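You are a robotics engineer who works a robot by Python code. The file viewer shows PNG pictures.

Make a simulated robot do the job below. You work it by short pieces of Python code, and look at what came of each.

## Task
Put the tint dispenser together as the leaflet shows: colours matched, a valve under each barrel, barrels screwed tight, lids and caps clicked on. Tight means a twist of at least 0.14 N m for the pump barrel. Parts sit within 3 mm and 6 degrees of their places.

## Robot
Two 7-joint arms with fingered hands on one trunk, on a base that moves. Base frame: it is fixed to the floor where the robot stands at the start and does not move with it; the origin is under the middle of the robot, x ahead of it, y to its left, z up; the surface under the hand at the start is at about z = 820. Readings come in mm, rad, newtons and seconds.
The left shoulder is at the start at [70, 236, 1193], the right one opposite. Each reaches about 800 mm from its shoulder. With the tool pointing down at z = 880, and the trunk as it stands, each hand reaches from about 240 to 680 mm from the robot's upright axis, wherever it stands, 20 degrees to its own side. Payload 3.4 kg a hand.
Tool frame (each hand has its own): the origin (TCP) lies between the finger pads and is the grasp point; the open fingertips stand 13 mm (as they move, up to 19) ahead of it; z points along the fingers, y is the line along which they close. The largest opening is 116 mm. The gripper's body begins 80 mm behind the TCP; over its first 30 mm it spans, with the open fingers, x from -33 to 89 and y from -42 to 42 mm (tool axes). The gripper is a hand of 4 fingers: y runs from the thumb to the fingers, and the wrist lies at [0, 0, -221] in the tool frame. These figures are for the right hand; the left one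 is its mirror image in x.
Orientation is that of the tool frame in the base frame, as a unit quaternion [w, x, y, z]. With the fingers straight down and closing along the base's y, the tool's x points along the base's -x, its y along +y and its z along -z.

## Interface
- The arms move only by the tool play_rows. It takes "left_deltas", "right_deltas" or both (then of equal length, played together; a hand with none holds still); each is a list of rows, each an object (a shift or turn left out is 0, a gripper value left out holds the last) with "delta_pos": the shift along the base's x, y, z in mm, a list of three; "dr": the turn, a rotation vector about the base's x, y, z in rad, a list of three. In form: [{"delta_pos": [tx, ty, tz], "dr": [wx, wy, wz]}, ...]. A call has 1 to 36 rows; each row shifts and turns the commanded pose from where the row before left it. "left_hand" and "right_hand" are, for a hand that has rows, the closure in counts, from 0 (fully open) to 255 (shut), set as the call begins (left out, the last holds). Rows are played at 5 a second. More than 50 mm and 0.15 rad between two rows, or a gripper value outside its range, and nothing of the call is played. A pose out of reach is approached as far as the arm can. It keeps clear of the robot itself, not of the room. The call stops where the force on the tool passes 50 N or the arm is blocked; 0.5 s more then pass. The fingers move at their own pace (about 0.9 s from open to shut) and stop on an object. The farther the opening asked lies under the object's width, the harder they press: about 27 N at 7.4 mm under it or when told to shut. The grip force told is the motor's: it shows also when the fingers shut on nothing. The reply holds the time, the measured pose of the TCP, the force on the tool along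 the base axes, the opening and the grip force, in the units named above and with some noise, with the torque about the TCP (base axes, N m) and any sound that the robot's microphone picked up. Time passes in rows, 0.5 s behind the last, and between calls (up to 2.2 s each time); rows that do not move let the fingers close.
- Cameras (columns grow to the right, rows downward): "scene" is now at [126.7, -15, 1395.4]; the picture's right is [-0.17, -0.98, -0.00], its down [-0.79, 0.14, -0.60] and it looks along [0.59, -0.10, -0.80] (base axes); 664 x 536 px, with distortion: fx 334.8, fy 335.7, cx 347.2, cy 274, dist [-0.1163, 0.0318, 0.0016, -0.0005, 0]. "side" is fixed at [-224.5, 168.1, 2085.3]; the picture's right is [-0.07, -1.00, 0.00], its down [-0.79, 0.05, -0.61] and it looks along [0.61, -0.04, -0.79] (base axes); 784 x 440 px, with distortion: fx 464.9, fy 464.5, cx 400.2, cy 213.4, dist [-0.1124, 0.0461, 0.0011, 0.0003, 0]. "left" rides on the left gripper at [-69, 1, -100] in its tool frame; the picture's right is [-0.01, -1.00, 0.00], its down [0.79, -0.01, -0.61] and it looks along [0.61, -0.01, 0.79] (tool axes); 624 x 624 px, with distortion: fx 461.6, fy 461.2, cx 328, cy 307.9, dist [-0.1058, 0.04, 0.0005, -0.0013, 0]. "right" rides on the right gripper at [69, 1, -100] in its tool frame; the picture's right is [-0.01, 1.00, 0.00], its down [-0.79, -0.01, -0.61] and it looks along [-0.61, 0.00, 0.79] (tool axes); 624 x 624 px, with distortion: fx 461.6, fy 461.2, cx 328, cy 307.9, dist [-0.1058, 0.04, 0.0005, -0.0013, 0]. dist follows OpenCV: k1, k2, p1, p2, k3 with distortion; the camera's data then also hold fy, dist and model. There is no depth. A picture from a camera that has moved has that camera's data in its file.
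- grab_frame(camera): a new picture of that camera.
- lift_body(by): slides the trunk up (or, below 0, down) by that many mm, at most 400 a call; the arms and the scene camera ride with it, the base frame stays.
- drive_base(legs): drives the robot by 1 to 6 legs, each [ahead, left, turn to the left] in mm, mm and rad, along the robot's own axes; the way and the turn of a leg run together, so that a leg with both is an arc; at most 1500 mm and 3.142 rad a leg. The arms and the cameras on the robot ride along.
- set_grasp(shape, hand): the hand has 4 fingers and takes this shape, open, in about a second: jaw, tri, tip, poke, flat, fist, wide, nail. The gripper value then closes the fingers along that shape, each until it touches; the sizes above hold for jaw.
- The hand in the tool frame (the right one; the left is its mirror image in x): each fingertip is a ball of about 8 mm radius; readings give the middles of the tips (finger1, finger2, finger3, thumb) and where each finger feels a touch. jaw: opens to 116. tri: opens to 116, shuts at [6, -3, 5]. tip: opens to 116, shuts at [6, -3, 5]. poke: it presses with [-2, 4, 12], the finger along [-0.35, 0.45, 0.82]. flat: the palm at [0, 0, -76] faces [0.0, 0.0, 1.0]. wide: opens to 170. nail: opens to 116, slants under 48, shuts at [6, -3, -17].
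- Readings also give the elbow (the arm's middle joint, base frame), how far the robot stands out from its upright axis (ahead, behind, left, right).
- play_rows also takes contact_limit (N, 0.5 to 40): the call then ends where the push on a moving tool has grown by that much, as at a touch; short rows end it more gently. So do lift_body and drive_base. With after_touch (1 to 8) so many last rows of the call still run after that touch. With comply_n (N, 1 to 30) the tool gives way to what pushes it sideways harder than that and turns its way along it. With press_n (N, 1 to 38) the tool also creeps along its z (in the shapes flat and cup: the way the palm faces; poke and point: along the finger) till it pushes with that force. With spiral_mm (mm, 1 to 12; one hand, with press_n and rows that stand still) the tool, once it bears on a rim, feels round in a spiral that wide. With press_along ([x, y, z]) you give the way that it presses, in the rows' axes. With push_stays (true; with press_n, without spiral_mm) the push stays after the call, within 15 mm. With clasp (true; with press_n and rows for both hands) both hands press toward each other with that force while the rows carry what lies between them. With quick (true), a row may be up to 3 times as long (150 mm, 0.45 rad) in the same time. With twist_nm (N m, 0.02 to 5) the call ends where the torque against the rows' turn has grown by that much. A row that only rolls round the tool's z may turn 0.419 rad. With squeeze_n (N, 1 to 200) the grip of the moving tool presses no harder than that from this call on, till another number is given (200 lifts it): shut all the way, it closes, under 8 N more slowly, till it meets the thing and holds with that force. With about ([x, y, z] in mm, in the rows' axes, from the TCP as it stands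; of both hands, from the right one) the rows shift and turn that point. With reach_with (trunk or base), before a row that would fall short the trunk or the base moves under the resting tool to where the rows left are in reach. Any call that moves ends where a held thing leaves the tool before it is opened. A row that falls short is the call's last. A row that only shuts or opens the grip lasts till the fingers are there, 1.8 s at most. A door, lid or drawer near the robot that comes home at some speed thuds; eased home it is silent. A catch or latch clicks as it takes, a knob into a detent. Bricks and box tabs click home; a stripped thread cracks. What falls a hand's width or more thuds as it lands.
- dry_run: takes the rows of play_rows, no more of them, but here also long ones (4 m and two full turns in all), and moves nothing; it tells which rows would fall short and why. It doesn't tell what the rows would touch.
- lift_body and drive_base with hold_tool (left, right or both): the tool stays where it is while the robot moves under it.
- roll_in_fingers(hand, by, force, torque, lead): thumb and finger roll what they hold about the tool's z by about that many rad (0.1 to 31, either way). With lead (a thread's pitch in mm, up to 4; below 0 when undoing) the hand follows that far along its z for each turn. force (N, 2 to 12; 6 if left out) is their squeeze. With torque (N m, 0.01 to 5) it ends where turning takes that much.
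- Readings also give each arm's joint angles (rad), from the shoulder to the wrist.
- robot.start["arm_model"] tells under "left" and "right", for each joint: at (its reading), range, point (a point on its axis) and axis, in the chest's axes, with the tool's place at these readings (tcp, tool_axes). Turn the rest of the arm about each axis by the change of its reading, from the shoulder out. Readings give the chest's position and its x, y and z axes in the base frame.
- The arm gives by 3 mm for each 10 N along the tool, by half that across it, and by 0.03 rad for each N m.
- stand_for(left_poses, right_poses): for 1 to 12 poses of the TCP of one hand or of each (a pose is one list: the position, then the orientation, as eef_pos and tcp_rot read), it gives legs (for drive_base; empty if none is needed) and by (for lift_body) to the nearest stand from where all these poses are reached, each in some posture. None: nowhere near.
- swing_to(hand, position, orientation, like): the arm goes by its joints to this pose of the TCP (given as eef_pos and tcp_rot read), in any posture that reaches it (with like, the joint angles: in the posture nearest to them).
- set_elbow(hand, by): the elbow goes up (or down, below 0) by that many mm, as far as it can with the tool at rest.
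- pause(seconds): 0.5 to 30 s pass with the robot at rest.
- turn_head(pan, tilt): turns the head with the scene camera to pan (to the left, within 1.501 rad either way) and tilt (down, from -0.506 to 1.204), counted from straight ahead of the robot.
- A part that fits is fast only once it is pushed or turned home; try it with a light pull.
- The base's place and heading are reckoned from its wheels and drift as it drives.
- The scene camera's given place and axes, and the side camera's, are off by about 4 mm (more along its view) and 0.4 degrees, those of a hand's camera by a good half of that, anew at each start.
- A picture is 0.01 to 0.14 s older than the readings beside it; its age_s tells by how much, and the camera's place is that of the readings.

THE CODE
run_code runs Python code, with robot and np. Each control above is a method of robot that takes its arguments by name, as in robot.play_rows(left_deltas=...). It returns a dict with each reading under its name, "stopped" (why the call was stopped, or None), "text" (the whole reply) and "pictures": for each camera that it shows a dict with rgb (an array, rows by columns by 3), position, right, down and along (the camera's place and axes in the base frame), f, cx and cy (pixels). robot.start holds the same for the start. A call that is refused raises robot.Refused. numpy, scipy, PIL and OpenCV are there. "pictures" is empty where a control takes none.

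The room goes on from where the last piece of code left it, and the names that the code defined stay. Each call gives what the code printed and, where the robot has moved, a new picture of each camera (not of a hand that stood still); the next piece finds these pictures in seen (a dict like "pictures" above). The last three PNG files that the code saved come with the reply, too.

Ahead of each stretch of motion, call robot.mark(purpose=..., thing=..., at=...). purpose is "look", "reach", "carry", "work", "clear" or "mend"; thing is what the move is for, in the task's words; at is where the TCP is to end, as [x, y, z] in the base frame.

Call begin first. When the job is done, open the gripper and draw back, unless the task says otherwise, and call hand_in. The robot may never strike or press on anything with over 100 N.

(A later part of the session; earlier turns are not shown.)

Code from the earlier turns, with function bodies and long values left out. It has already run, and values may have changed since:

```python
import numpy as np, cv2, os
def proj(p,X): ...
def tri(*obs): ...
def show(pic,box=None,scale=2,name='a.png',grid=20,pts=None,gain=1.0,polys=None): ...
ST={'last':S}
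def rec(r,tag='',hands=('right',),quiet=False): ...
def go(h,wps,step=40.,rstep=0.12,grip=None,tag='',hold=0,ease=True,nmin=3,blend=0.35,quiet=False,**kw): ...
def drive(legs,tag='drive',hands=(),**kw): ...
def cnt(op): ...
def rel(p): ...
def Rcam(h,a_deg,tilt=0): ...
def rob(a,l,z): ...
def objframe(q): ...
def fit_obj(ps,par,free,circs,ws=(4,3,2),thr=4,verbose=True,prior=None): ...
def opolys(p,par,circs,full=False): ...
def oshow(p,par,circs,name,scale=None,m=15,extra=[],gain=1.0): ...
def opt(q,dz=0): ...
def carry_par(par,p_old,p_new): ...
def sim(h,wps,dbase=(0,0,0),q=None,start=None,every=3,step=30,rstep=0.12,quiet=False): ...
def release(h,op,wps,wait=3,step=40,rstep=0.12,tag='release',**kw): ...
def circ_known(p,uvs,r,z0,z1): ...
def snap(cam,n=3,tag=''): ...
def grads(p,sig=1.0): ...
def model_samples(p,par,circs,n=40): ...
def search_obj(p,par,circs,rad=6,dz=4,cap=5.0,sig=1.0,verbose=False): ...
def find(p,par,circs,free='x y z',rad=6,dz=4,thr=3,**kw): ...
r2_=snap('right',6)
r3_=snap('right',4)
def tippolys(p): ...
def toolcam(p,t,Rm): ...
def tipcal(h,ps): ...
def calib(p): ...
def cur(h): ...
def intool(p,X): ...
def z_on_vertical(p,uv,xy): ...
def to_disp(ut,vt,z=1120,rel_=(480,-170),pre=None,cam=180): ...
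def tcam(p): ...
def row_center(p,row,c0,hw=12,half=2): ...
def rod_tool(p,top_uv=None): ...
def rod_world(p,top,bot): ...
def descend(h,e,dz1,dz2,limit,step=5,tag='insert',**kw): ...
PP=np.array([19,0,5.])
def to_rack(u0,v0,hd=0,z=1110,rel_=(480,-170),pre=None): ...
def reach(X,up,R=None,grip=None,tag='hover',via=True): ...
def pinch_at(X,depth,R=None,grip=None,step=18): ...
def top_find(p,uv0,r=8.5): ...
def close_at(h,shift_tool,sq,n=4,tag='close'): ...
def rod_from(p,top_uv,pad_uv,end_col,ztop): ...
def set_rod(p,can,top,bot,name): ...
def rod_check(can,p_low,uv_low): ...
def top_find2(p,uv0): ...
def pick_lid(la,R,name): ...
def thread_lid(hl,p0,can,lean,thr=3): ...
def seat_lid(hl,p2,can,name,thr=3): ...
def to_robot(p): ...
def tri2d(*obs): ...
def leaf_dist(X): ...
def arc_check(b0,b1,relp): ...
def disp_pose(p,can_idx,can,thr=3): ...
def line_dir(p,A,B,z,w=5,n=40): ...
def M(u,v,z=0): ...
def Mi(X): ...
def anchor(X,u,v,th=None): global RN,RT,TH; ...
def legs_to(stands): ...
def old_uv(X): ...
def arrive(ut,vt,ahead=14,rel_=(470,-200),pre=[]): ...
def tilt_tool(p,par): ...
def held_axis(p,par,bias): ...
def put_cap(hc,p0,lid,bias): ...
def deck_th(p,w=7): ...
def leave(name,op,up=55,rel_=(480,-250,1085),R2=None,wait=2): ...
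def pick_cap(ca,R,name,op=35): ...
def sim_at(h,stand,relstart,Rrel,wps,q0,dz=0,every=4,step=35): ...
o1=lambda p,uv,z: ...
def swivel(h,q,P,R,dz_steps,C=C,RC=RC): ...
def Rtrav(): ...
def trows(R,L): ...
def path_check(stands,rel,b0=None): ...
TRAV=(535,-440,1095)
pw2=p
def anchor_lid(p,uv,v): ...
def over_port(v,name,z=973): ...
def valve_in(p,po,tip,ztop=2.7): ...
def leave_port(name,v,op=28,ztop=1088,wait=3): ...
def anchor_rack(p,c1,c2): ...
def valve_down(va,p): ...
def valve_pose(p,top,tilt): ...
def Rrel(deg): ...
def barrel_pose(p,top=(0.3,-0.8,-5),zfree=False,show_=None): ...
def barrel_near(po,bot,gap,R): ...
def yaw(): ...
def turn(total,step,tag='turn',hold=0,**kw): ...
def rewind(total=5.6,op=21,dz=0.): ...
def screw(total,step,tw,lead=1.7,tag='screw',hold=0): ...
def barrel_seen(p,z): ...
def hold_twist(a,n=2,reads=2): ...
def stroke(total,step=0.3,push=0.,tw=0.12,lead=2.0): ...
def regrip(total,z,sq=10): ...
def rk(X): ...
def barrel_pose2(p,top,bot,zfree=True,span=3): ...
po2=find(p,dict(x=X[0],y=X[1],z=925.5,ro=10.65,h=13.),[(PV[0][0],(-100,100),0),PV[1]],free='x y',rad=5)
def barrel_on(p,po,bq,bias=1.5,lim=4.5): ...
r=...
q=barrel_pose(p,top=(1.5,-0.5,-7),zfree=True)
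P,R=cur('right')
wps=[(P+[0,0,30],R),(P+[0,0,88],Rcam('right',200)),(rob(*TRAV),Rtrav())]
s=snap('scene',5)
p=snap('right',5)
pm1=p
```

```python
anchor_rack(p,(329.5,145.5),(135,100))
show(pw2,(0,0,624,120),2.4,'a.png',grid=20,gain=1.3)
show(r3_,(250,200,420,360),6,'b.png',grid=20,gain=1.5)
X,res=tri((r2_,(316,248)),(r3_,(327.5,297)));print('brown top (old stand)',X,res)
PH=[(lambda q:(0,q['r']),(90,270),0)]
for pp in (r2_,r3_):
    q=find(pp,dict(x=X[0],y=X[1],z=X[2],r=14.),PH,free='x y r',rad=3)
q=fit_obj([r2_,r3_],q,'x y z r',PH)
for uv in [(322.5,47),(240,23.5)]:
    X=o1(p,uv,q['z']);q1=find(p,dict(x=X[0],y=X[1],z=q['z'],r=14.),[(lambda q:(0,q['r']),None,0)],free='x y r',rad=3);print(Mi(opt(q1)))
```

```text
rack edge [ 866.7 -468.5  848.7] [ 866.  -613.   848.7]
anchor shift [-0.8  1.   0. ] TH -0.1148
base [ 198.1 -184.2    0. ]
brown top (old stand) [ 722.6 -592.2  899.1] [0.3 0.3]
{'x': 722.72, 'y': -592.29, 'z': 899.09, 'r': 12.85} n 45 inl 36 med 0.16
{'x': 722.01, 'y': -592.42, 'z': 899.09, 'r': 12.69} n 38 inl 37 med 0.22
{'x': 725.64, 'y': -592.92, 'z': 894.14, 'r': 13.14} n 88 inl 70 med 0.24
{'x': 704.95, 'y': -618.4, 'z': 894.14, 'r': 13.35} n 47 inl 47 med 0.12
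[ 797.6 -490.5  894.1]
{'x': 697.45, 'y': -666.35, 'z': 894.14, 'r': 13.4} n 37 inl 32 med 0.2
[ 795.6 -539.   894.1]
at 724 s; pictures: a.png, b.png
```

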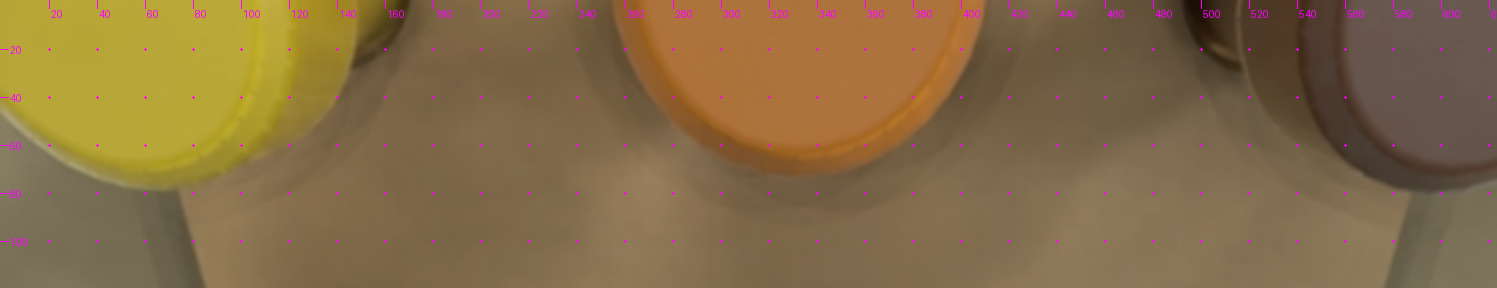

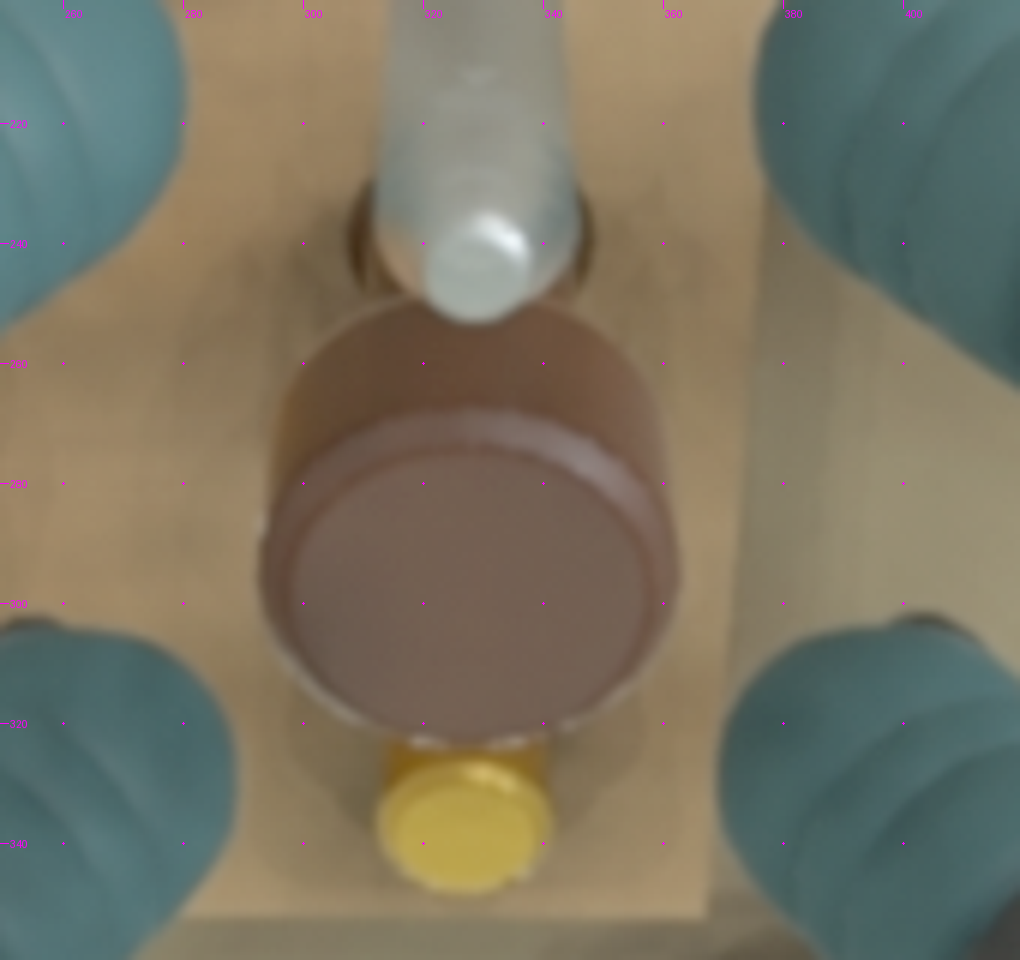

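```python
ST['thing']='brown plunger'
X=o1(p,(322.5,47),893.);pa=find(p,dict(x=X[0],y=X[1],z=893.,r=13.3),[(lambda q:(0,q['r']),None,0)],free='x y',rad=3)
RP=Rcam('right',197)
Ph=opt(pa)-RP@PP+[0,0,26]
wps=[(Ph+[0,0,60],RP),(Ph,RP)]
o=sim('right',wps,quiet=True);print(np.round(o[-1][0],2).tolist(),round(o[-1][2],2),round(min(Mi(x[1][3])[1] for x in o),1))
robot.mark(purpose='reach',thing='brown plunger',at=[float(x) for x in Ph-[0,0,31]])
go('right',wps,step=33,grip=cnt(37),tag='hover')
p=snap('right',6);pm2=p
PL=[(lambda q:(-q['c'],q['r']),(100,260),0),(lambda q:(-q['c'],q['r']),(-70,70),0),(lambda q:(0,q['rt']),None,0),(lambda q:(-q['h'],q['r']),(-50,50),0)]
q=dict(pa,z=895.,c=1.8,rt=11.4,h=14.,ax=0.,ay=0.)
q=find(p,q,PL[:3],free='x y r rt c',rad=4,thr=2);q=fit_obj([pm1,p],q,'x y z r rt c',PL[:3],ws=(2,1.5),thr=2);q=fit_obj(p,q,'h',PL[3:],ws=(4,3,2),thr=2);pb_=q
print(intool(p,opt(q)),Mi(opt(q)))
show(p,(130,70,420,270),4,'a.png',grid=20,polys=opolys(p,q,PL),gain=1.4)
```

```text
{'x': 705.11, 'y': -618.41, 'z': 893.0, 'r': 13.3} n 47 inl 47 med 0.19
[1.25, 1.09, -1.27, 1.27, -1.71, 1.54, 1.69] 0.0 -583.5
[hover] t=726.0 stopped=None base=[144.4, -245.5, 0.146] chestz=1197.5
  right: pos=[723.2, -613.7, 925.8] z=[0.004, -0.002, -1.0] yawT=-163.1 F=[0.0, 0.2, 0.2] T=[0.03, 0.02, -0.02] open=36.8 grip=0.1 q=[1.241, 1.105, -1.253, 1.299, -1.721, 1.546, 1.703] elb=[419.7, -681.0, 1158.9]
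   * right joints allow a turn about the tool's z of: [1.222, -4.712]
{'x': 705.41, 'y': -617.85, 'z': 895.0, 'r': 13.62, 'c': 4.54, 'rt': 11.63, 'h': 14.0, 'ax': 0.0, 'ay': 0.0} n 128 inl 111 med 0.18
{'x': 705.45, 'y': -617.92, 'z': 894.99, 'r': 13.61, 'c': 4.59, 'rt': 11.64, 'h': 14.0, 'ax': 0.0, 'ay': 0.0} n 248 inl 201 med 0.28
{'x': 705.45, 'y': -617.92, 'z': 894.99, 'r': 13.61, 'c': 4.59, 'rt': 11.64, 'h': 18.72, 'ax': 0.0, 'ay': 0.0} n 47 inl 36 med 0.18
[17.7 -0.7 30.5] [ 798.  -489.9  895. ]
at 726 s; pictures: scene, right, side, a.png
```

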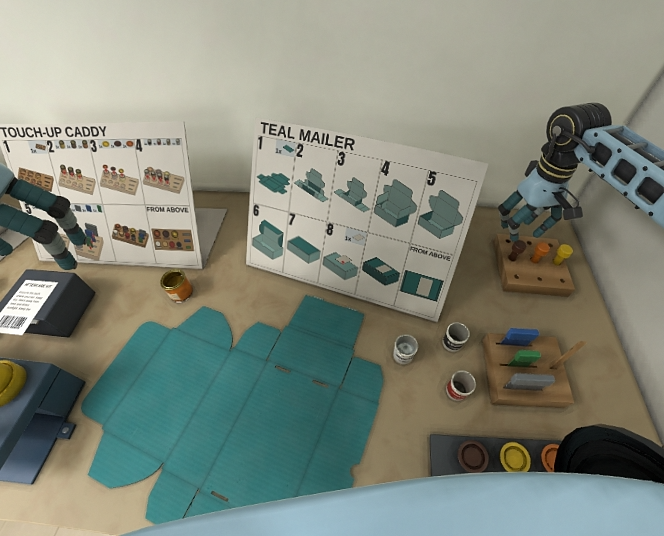

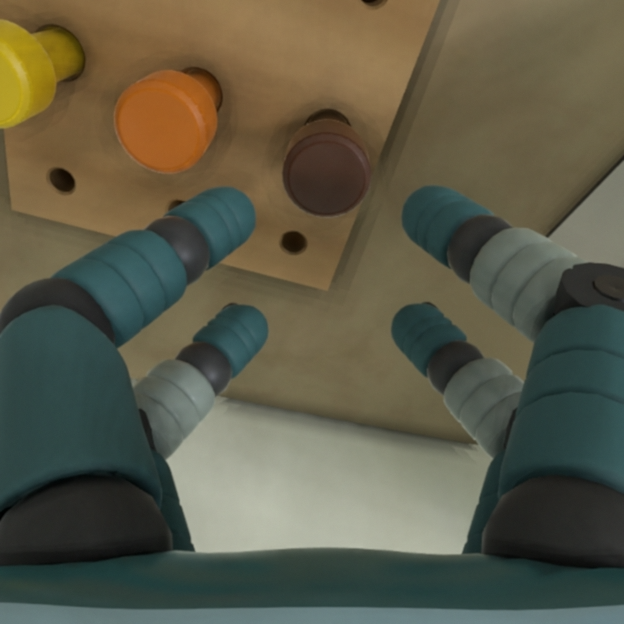

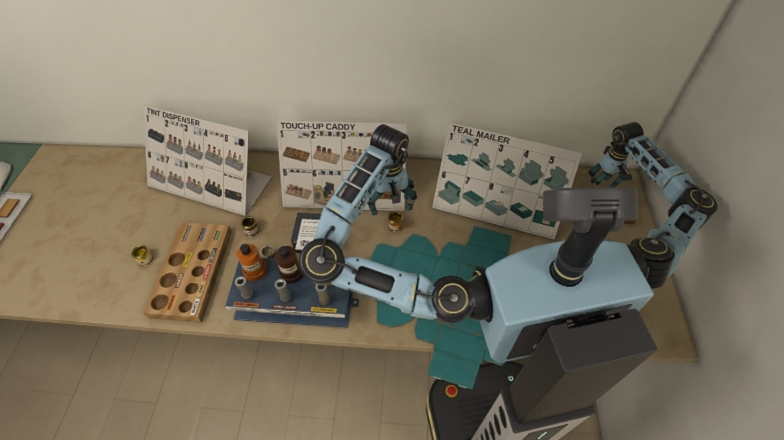

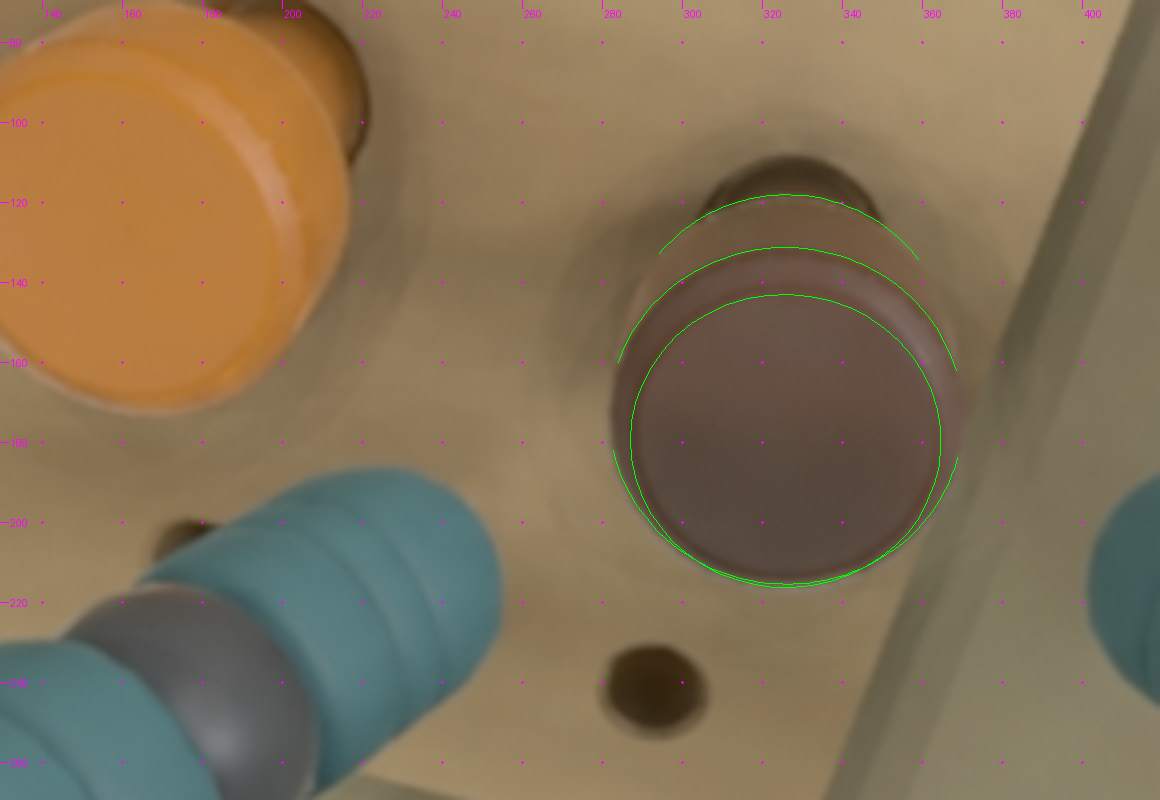

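```python
import inspect
print(pb_)
print(cur('right'))
```

```text
{'x': 705.4497179219268, 'y': -617.9162912975744, 'z': 894.9907986464907, 'r': 13.606426408105325, 'c': 4.593605270205819, 'rt': 11.636298652874078, 'h': 18.715731264390563, 'ax': 0.0, 'ay': 0.0}
(array([ 722.6, -614.1,  925.6]), array([[-1. , -0.2,  0. ],
       [-0.2,  1. , -0. ],
       [-0. , -0. , -1. ]]))
at 726 s; pictures: none, as the robot has not moved
```

```python
p=snap('right',6);print(PL)
show(p,None,1.5,'a.png',grid=0,polys=opolys(p,pb_,PL),gain=1.3)
s=snap('scene',3);show(s,None,1.5,'b.png',grid=0)
print(intool(p,opt(pb_)),Mi(opt(pb_)),ST['last']['text'])
```

```text
[(<function <lambda> at 0x7f1bb6a4b880>, (100, 260), 0), (<function <lambda> at 0x7f1bb67e60c0>, (-70, 70), 0), (<function <lambda> at 0x7f1bb67e5580>, None, 0), (<function <lambda> at 0x7f1bb67e6b60>, (-50, 50), 0)]
[17.7 -0.7 30.5] [ 798.  -489.9  895. ] t: 726.0
left_eef_pos: [502.9, 107.5, 1128.7]
left_tcp_rot: [-0.001, 0.998, 0.065, 0.003]
left_wrist_force: [-0.5, -0.2, 1.5]
left_wrist_torque: [-0.03, -0.02, 0.0]
left_opening: 74.0
left_finger_force: 0.2
left_shape: jaw
left_fingertips: [[-19.0, 45.5, 4.1], [19.6, 45.9, 5.5], [19.2, -46.1, 4.8], [-19.3, -46.5, 4.0]]
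left_joint angles: [1.965, 1.216, -1.525, 1.953, -1.283, 1.894, 2.347]
left_elbow: [258.6, 257.3, 1245.0]
right_eef_pos: [723.2, -613.7, 925.8]
right_tcp_rot: [0.002, -0.09, 0.996, -0.001]
right_wrist_force: [0.0, 0.2, 0.2]
right_wrist_torque: [0.03, 0.02, -0.02]
right_opening: 36.8
right_finger_force: 0.1
right_shape: jaw
right_fingertips: [[18.1, 26.1, 5.0], [-18.2, 25.9, 4.7], [-18.9, -26.4, 5.3], [19.2, -26.3, 5.1]]
right_joint angles: [1.241, 1.105, -1.253, 1.299, -1.721, 1.546, 1.703]
right_elbow: [419.7, -681.0, 1158.9]
right joints allow a turn about the tool's z of: [1.222, -4.712]
trunk travel left (down, up): [-704.0, 236.0]
robot x, y, heading: [144.4, -245.5, 0.146]
stands out: [560.0, 263.0, 548.0, 534.0]
chest position: [147.2, -248.6, 1197.5]
chest axes: [[0.9897, 0.1429, -0.0025], [-0.1429, 0.9897, 0.0002], [0.0025, 0.0001, 1.0]]
head pan, tilt: [-0.175, 0.929]
at 726 s; pictures: a.png, b.png
```

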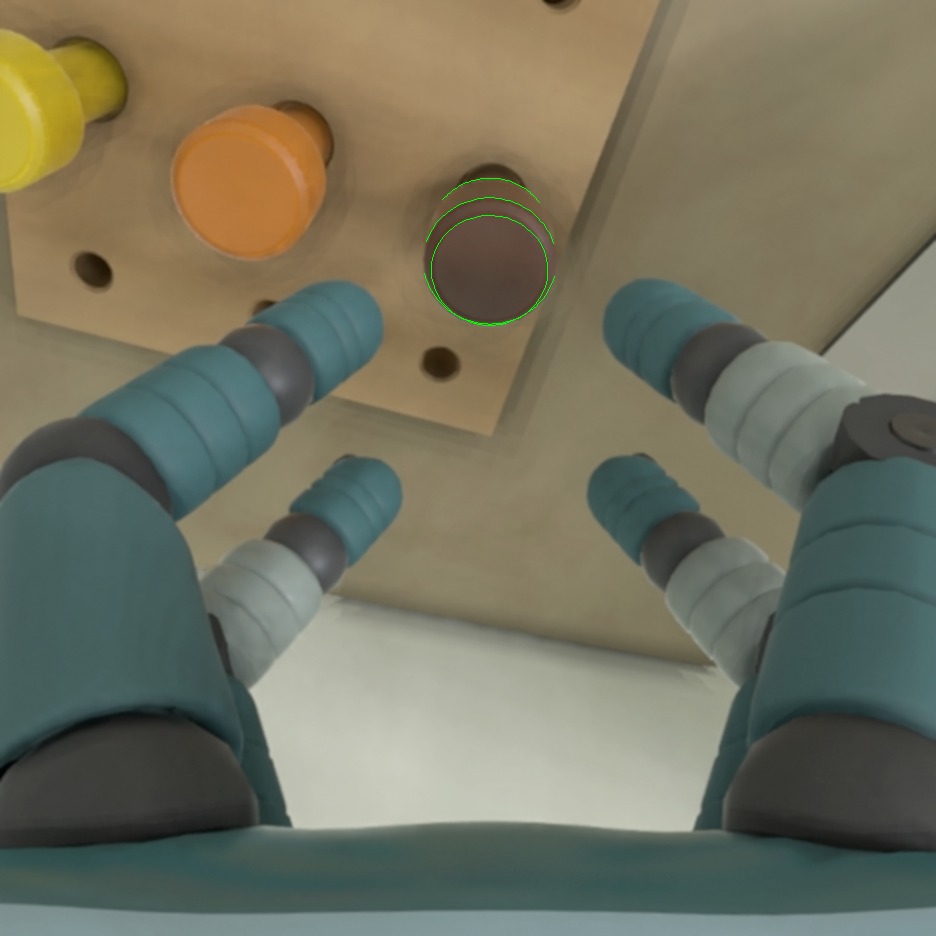

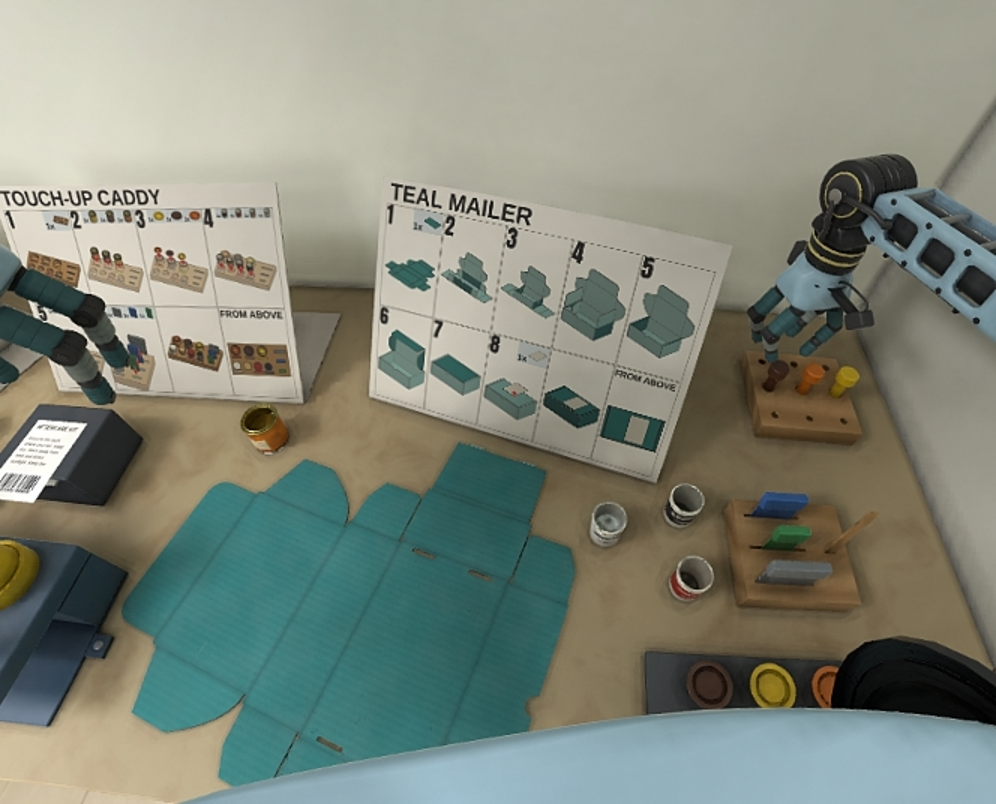

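```python
P,R=cur('right')
tgt=opt(pb_)-RP@np.array([18.8,0,-5.8])
robot.mark(purpose='reach',thing='brown plunger',at=[float(x) for x in tgt])
go('right',[(tgt,RP)],step=14,tag='down on plunger')
p=snap('right',6)
pb2=find(p,pb_,PL,free='x y z',rad=4,dz=3);print(intool(p,opt(pb2)),Mi(opt(pb2)))
oshow(p,pb2,PL,'c.png',m=90,gain=1.3)
```

```text
[down on plunger] t=727.4 stopped=None base=[144.4, -245.5, 0.146] chestz=1197.5
  right: pos=[722.6, -615.3, 888.4] z=[0.004, -0.002, -1.0] yawT=-163.0 F=[-0.1, -0.4, -0.4] T=[0.02, -0.01, 0.0] open=36.8 grip=0.1 q=[1.18, 1.079, -1.271, 1.257, -1.731, 1.466, 1.688] elb=[421.8, -675.3, 1145.2]
   * right joints allow a turn about the tool's z of: [1.222, -4.538]
{'x': 704.31, 'y': -618.42, 'z': 895.4, 'r': 13.61, 'c': 4.59, 'rt': 11.64, 'h': 18.72, 'ax': 0.0, 'ay': 0.0} n 144 inl 123 med 0.22
[18.4  0.1 -7. ] [ 797.  -490.6  895.4]
at 727 s; pictures: scene, right, side, c.png
```

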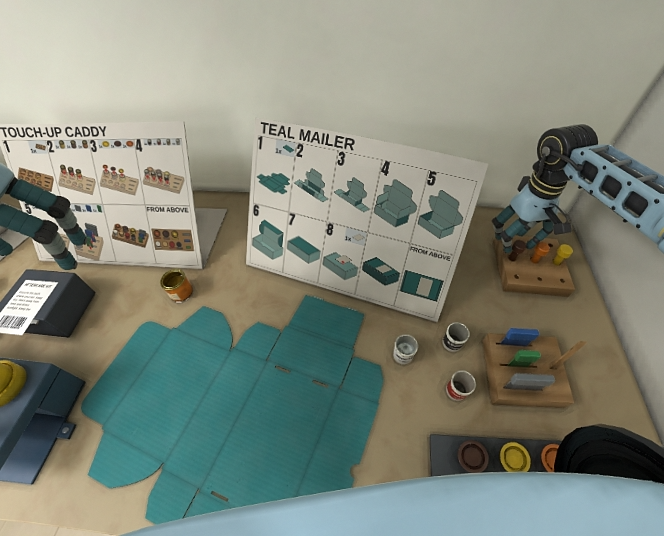

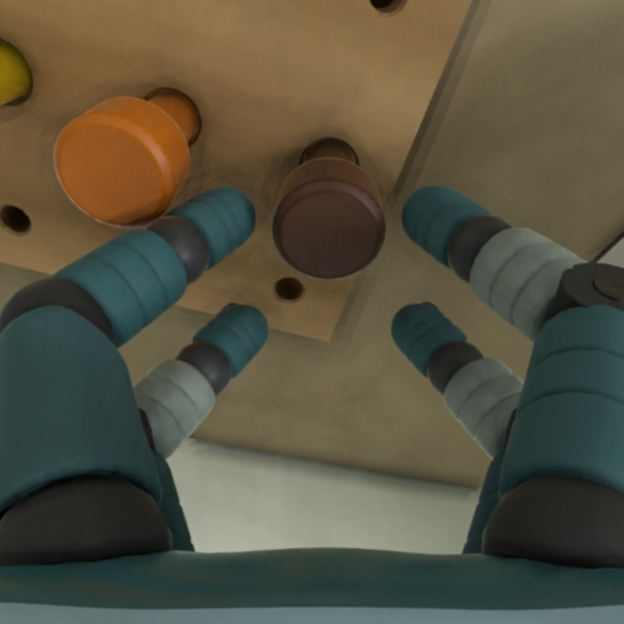

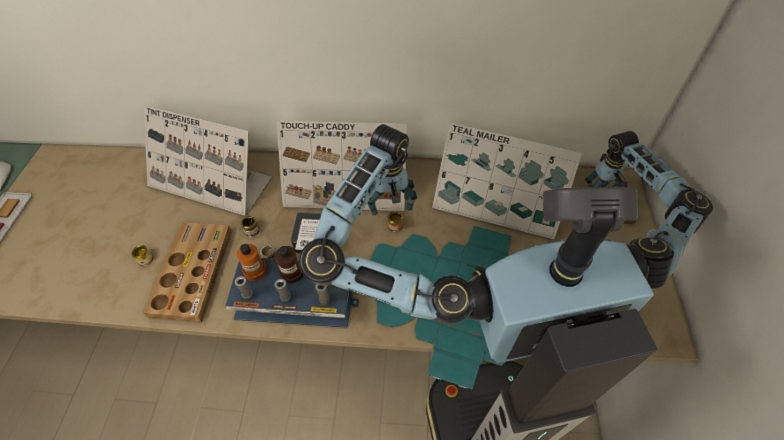

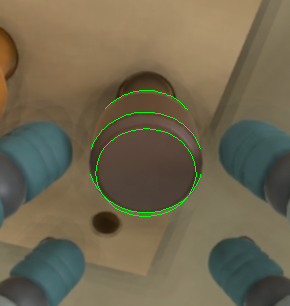

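```python
r=close_at('right',(-0.4,0,-0.3),7,n=5)
print(r.get('right_touch'),r['right_fingertips'])
p=snap('right',6)
pb3=find(p,pb2,PL,free='x y z',rad=3,dz=2);print(intool(p,opt(pb3)),Mi(opt(pb3)))
oshow(p,pb3,PL,'c.png',m=60,gain=1.3)
```

```text
[close] t=729.5 stopped=None base=[144.4, -245.5, 0.146] chestz=1197.5
  right: pos=[722.7, -615.2, 888.3] z=[0.004, -0.002, -1.0] yawT=-163.0 F=[-1.0, 0.3, -0.1] T=[0.02, 0.0, 0.02] open=16.0 grip=7.3 q=[1.18, 1.08, -1.271, 1.257, -1.731, 1.466, 1.689] elb=[421.8, -675.3, 1145.2]
   * left_mean force: [-0.2, 0.09, -0.02]
   * right_mean force: [-0.1, -0.01, 0.19]
   * right_touch: [[19.1, 13.5, 4.8], -, -, [18.0, -13.1, 4.0]]
   * right joints allow a turn about the tool's z of: [1.222, -4.538]
[[19.1, 13.5, 4.8], None, None, [18.0, -13.1, 4.0]] [[19.5, 17.9, 5.7], [-19.3, 6.5, 3.6], [-19.2, -5.8, 4.4], [18.6, -19.3, 4.3]]
{'x': 704.29, 'y': -618.1, 'z': 895.89, 'r': 13.61, 'c': 4.59, 'rt': 11.64, 'h': 18.72, 'ax': 0.0, 'ay': 0.0} n 127 inl 106 med 0.3
[18.4  0.4 -7.6] [ 796.9 -490.3  895.9]
at 730 s; pictures: scene, right, side, c.png
```

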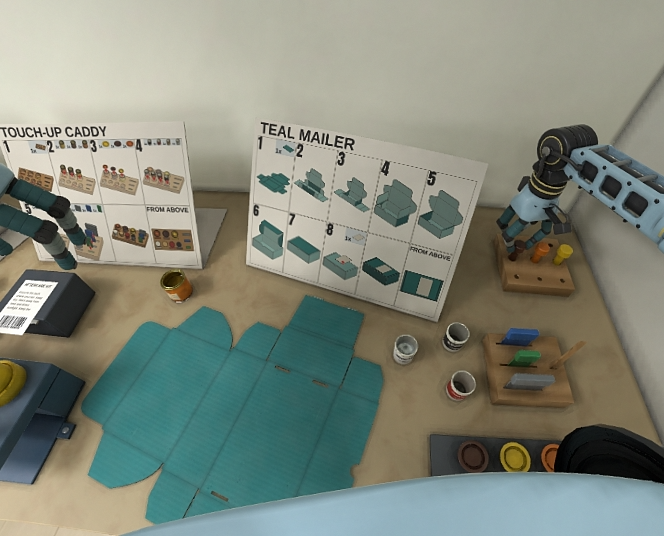

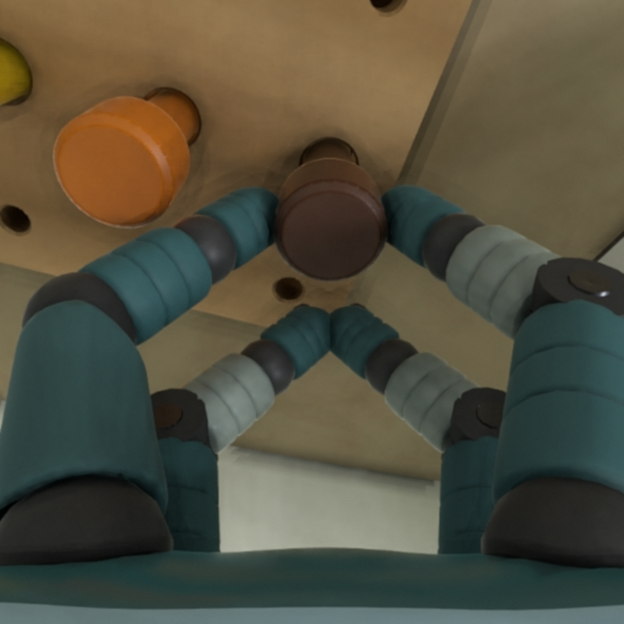

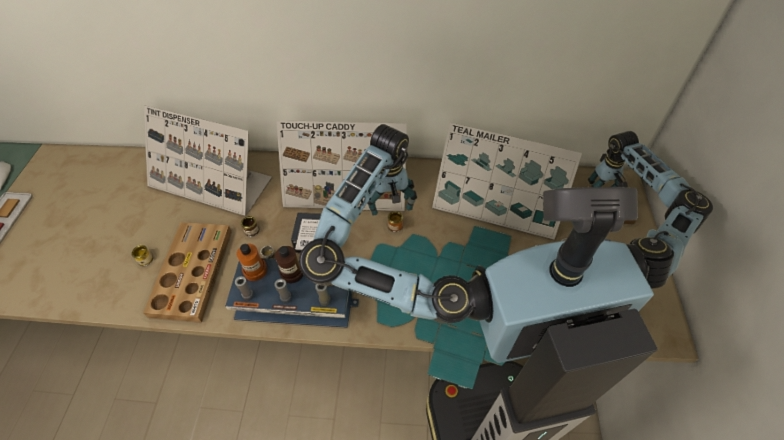

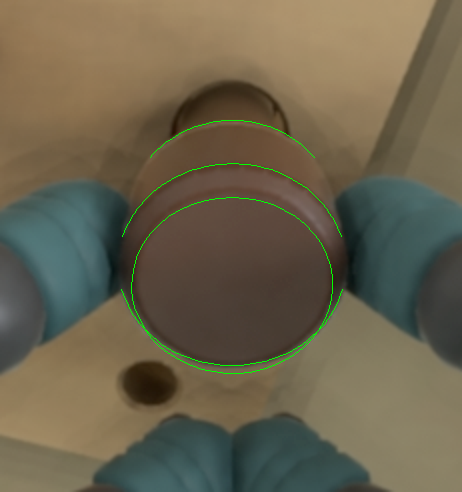

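```python
P,R=cur('right')
robot.mark(purpose='carry',thing='brown plunger',at=[float(x) for x in M(347,495,1010)])
p_hold=p
r=rec(robot.play_rows(right_deltas=[{'delta_pos':[0,0,d]} for d in (3,5,7,9,11,11,9,5)]),'lift',('right',))
print(r.get('right_touch'))
p=snap('right',6)
pb4=find(p,carry_par(pb3,p_hold,p),PL,free='x y z',rad=3,dz=2);print(intool(p,opt(pb4)),Mi(opt(pb4)))
oshow(p,pb4,PL,'c.png',m=60,gain=1.5)
s=snap('scene',6);u=proj(s,opt(pb4,-35));print(u)
show(s,(u[0]-40,u[1]-50,u[0]+40,u[1]+50),8,'b.png',grid=10,gain=1.3,pts=[proj(s,opt(pb4,-d)) for d in (0,20,40,60,80)])
```

```text
[lift] t=731.7 stopped=None base=[144.4, -245.5, 0.146] chestz=1197.5
  right: pos=[723.7, -615.6, 948.9] z=[-0.006, -0.001, -1.0] yawT=-162.9 F=[-0.6, 1.0, 0.3] T=[-0.02, 0.02, -0.01] open=15.1 grip=6.8 q=[1.279, 1.098, -1.229, 1.286, -1.719, 1.614, 1.695] elb=[423.8, -682.5, 1163.8]
   * right_touch: [[18.4, 13.9, 5.2], -, -, [18.2, -13.3, 3.4]]
   * right joints allow a turn about the tool's z of: [1.222, -4.712]
[[18.4, 13.9, 5.2], None, None, [18.2, -13.3, 3.4]]
{'x': 706.52, 'y': -618.27, 'z': 955.12, 'r': 13.61, 'c': 4.59, 'rt': 11.64, 'h': 18.72, 'ax': 1.0, 'ay': 0.0} n 142 inl 105 med 0.41
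[17.3  0.2 -6.2] [ 799.2 -490.2  955.1]
[526.7 238.7]
at 732 s; pictures: scene, right, side, c.png, b.png
```

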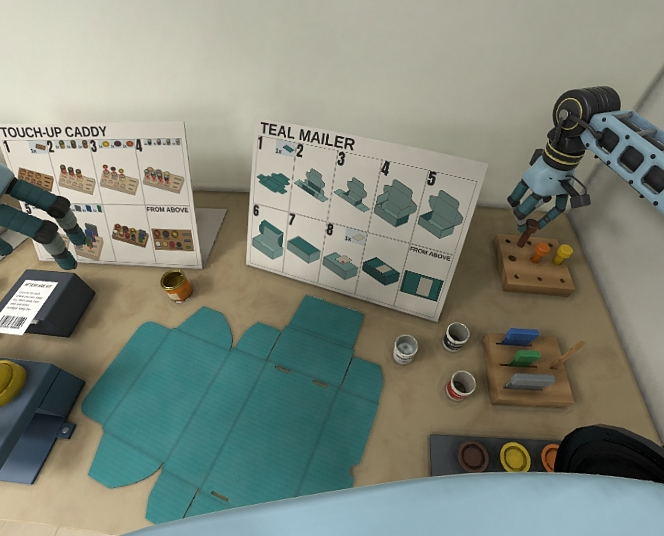

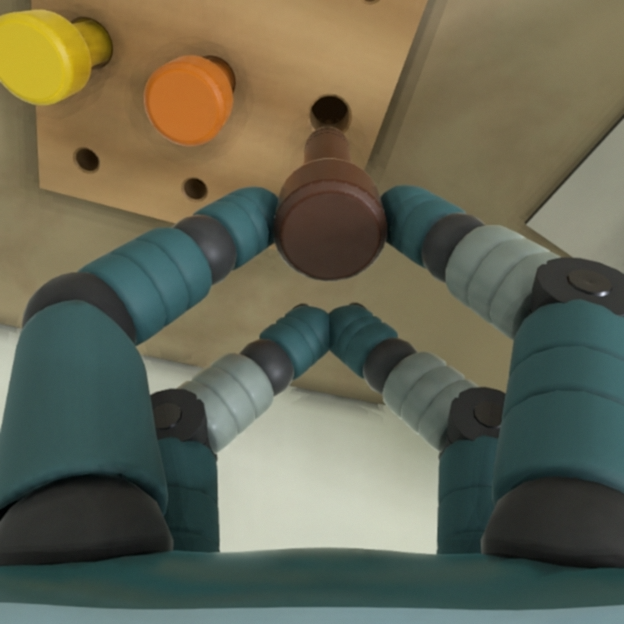

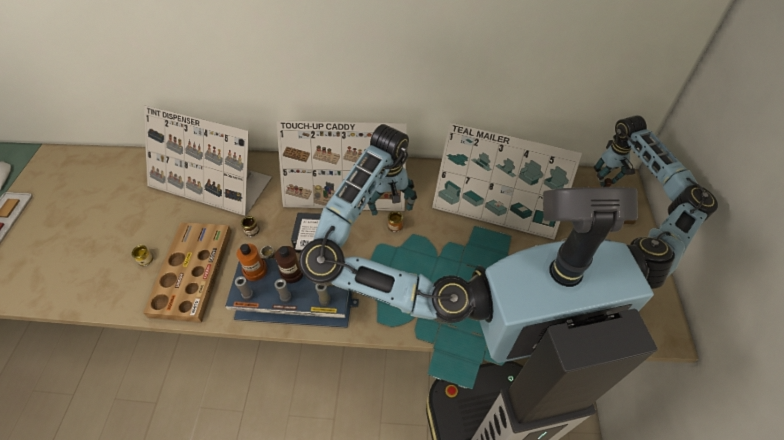

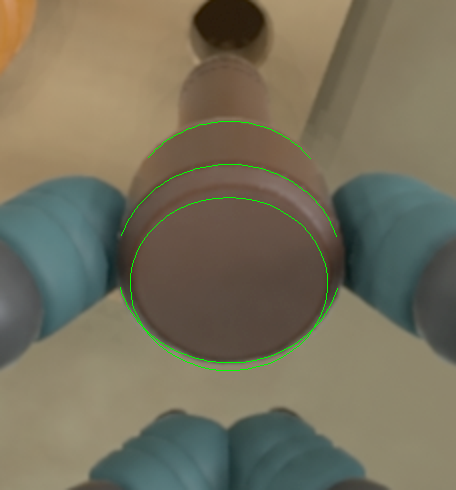

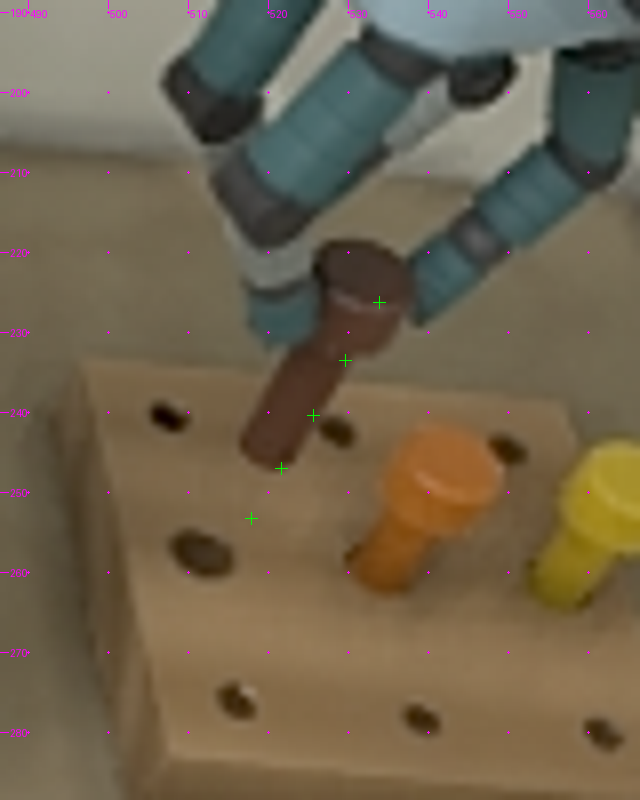

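```python
show(p,(290,110,370,200),10,'a.png',grid=10,gain=1.5)
q=dict(pb4,rs=7.5,L=60.)
PLS=PL+[(lambda q:(-q['L'],q['rs']),(-80,80),0)]
for L in (56,60,64):
    q['L']=L;print(L,opolys(p,q,PLS)[-1][[0,25,49]])
R_,t_=objframe(q);print(p['tool'][1].T@R_[:,2])
```

```text
56 [[351.4 156.2]
 [328.5 137.6]
 [307.  156.1]]
60 [[350.9 152.2]
 [328.6 133.9]
 [307.4 152.1]]
64 [[350.5 148.3]
 [328.6 130.4]
 [307.9 148.2]]
[-0. -0. -1.]
at 732 s; pictures: a.png
```

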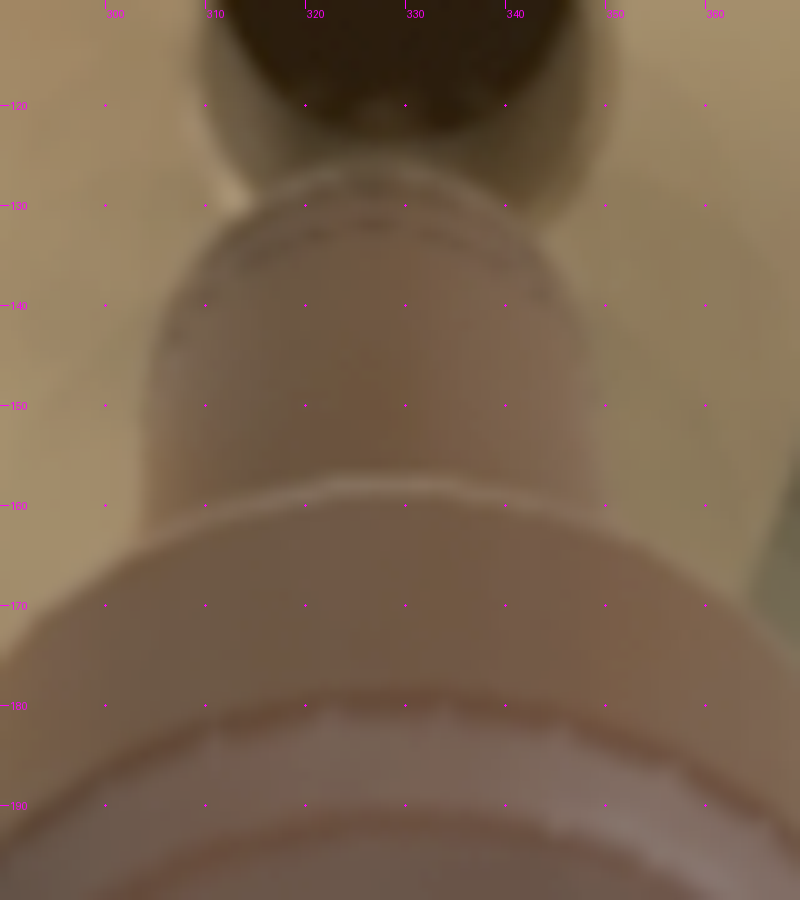

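```python
p_hold=p;pb_hold=pb4
C3=(540,-440,1140)
go('right',[(rob(*C3),Rtrav())],step=40,tag='raise')
s=snap('scene',6);p=snap('right',4)
q=find(p,carry_par(pb_hold,p_hold,p),PL,free='x y z',rad=3,dz=2);print(intool(p,opt(q)))
u=proj(s,opt(q,-35));print(u)
show(s,(u[0]-35,u[1]-35,u[0]+35,u[1]+35),10,'b.png',grid=10,gain=1.3,pts=[proj(s,opt(q,-d)) for d in (0,20,40,60,80)])
```

```text
[raise] t=733.6 stopped=None base=[144.4, -245.5, 0.146] chestz=1197.3
  right: pos=[743.4, -601.7, 1140.0] z=[0.004, 0.004, -1.0] yawT=-164.7 F=[-0.5, 0.5, -0.2] T=[0.0, 0.02, 0.04] open=15.1 grip=7.0 q=[1.772, 0.895, -1.309, 0.995, -1.695, 1.983, 1.653] elb=[460.2, -639.3, 1241.5]
   * right_touch: [[19.1, 13.9, 5.3], -, -, [18.2, -12.3, 4.3]]
   * right joints allow a turn about the tool's z of: [1.222, -4.538]
{'x': 725.54, 'y': -603.7, 'z': 1146.21, 'r': 13.61, 'c': 4.59, 'rt': 11.64, 'h': 18.72, 'ax': 0.08, 'ay': -0.54} n 153 inl 116 med 0.35
[17.4  0.2 -6.5]
[561.2 150. ]
at 734 s; pictures: scene, right, side, b.png
```

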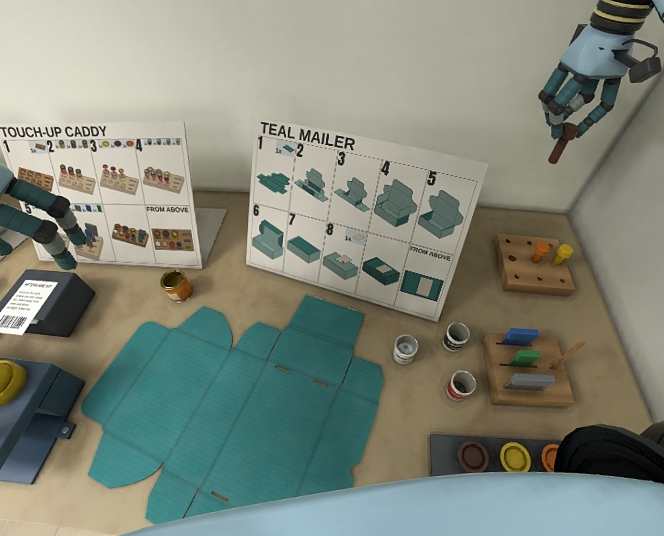

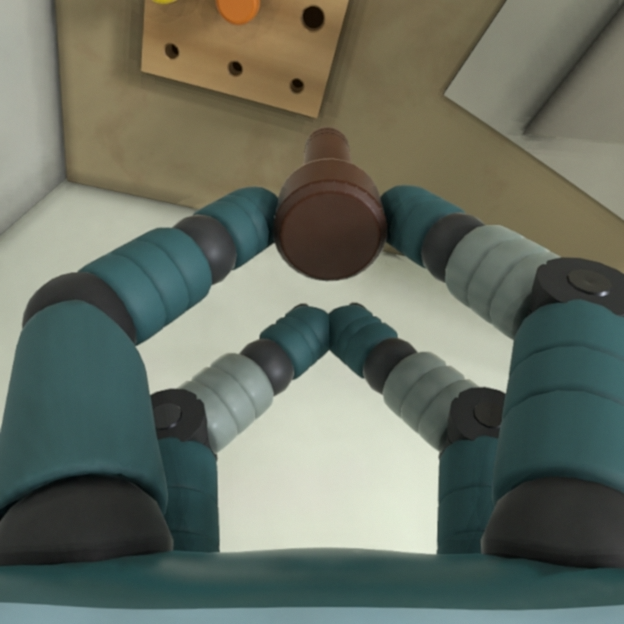

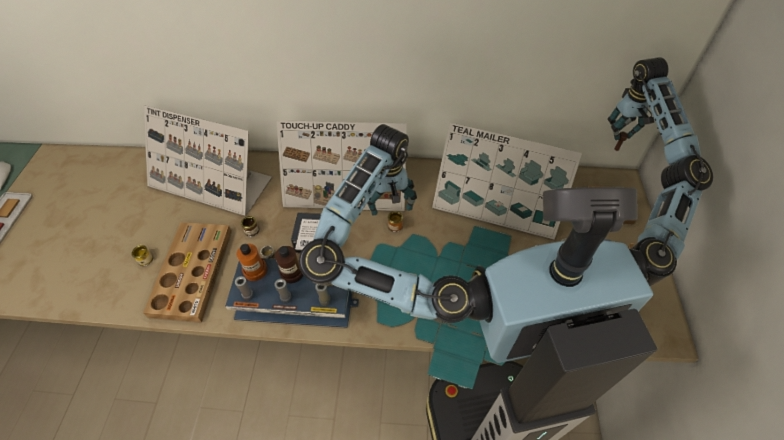

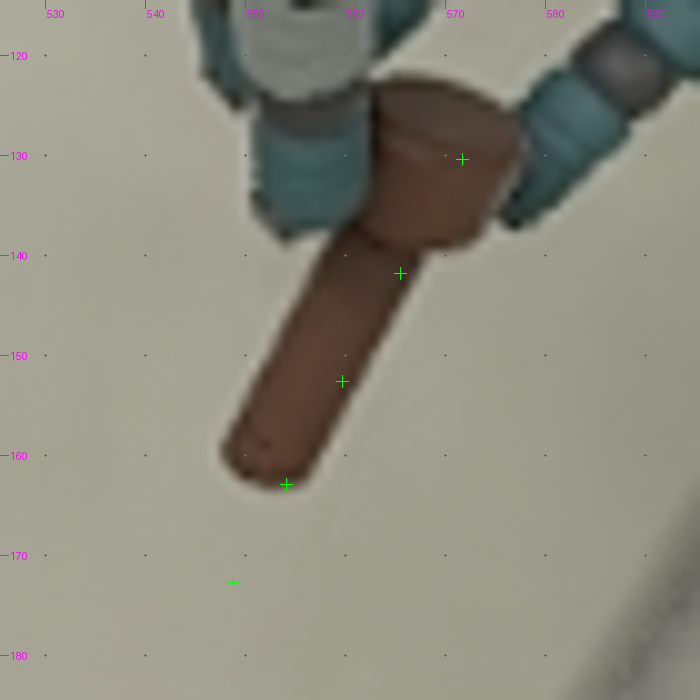

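```python
p_hold=p;pb_hold=q
drive(legs_to([(90,-110,0.06),(-100,495+380,0)]),hands=('right',))
p=snap('right',6);show(p,None,1.5,'a.png',grid=40,pts=[proj(p,M(u,v,z)) for u,z in((328,997.5),(411,1008.7)) for v in (605,495,385)])
print(Mi(cur('right')[0]))
```

```text
[drive] t=740.0 stopped=None base=[-21.8, 856.2, -0.117] chestz=1195.8
  right: pos=[465.1, 361.8, 1139.4] z=[0.002, 0.004, -1.0] yawT=180.4 F=[0.1, -0.6, 0.7] T=[0.01, -0.01, -0.02] open=15.1 grip=7.2 q=[1.772, 0.895, -1.309, 0.995, -1.695, 1.983, 1.653] elb=[182.3, 396.4, 1246.1]
   * right_touch: [[18.2, 13.7, 3.7], -, -, [18.2, -13.0, 4.1]]
[ 447.   456.1 1139.1]
at 740 s; pictures: scene, right, left, side, a.png
```

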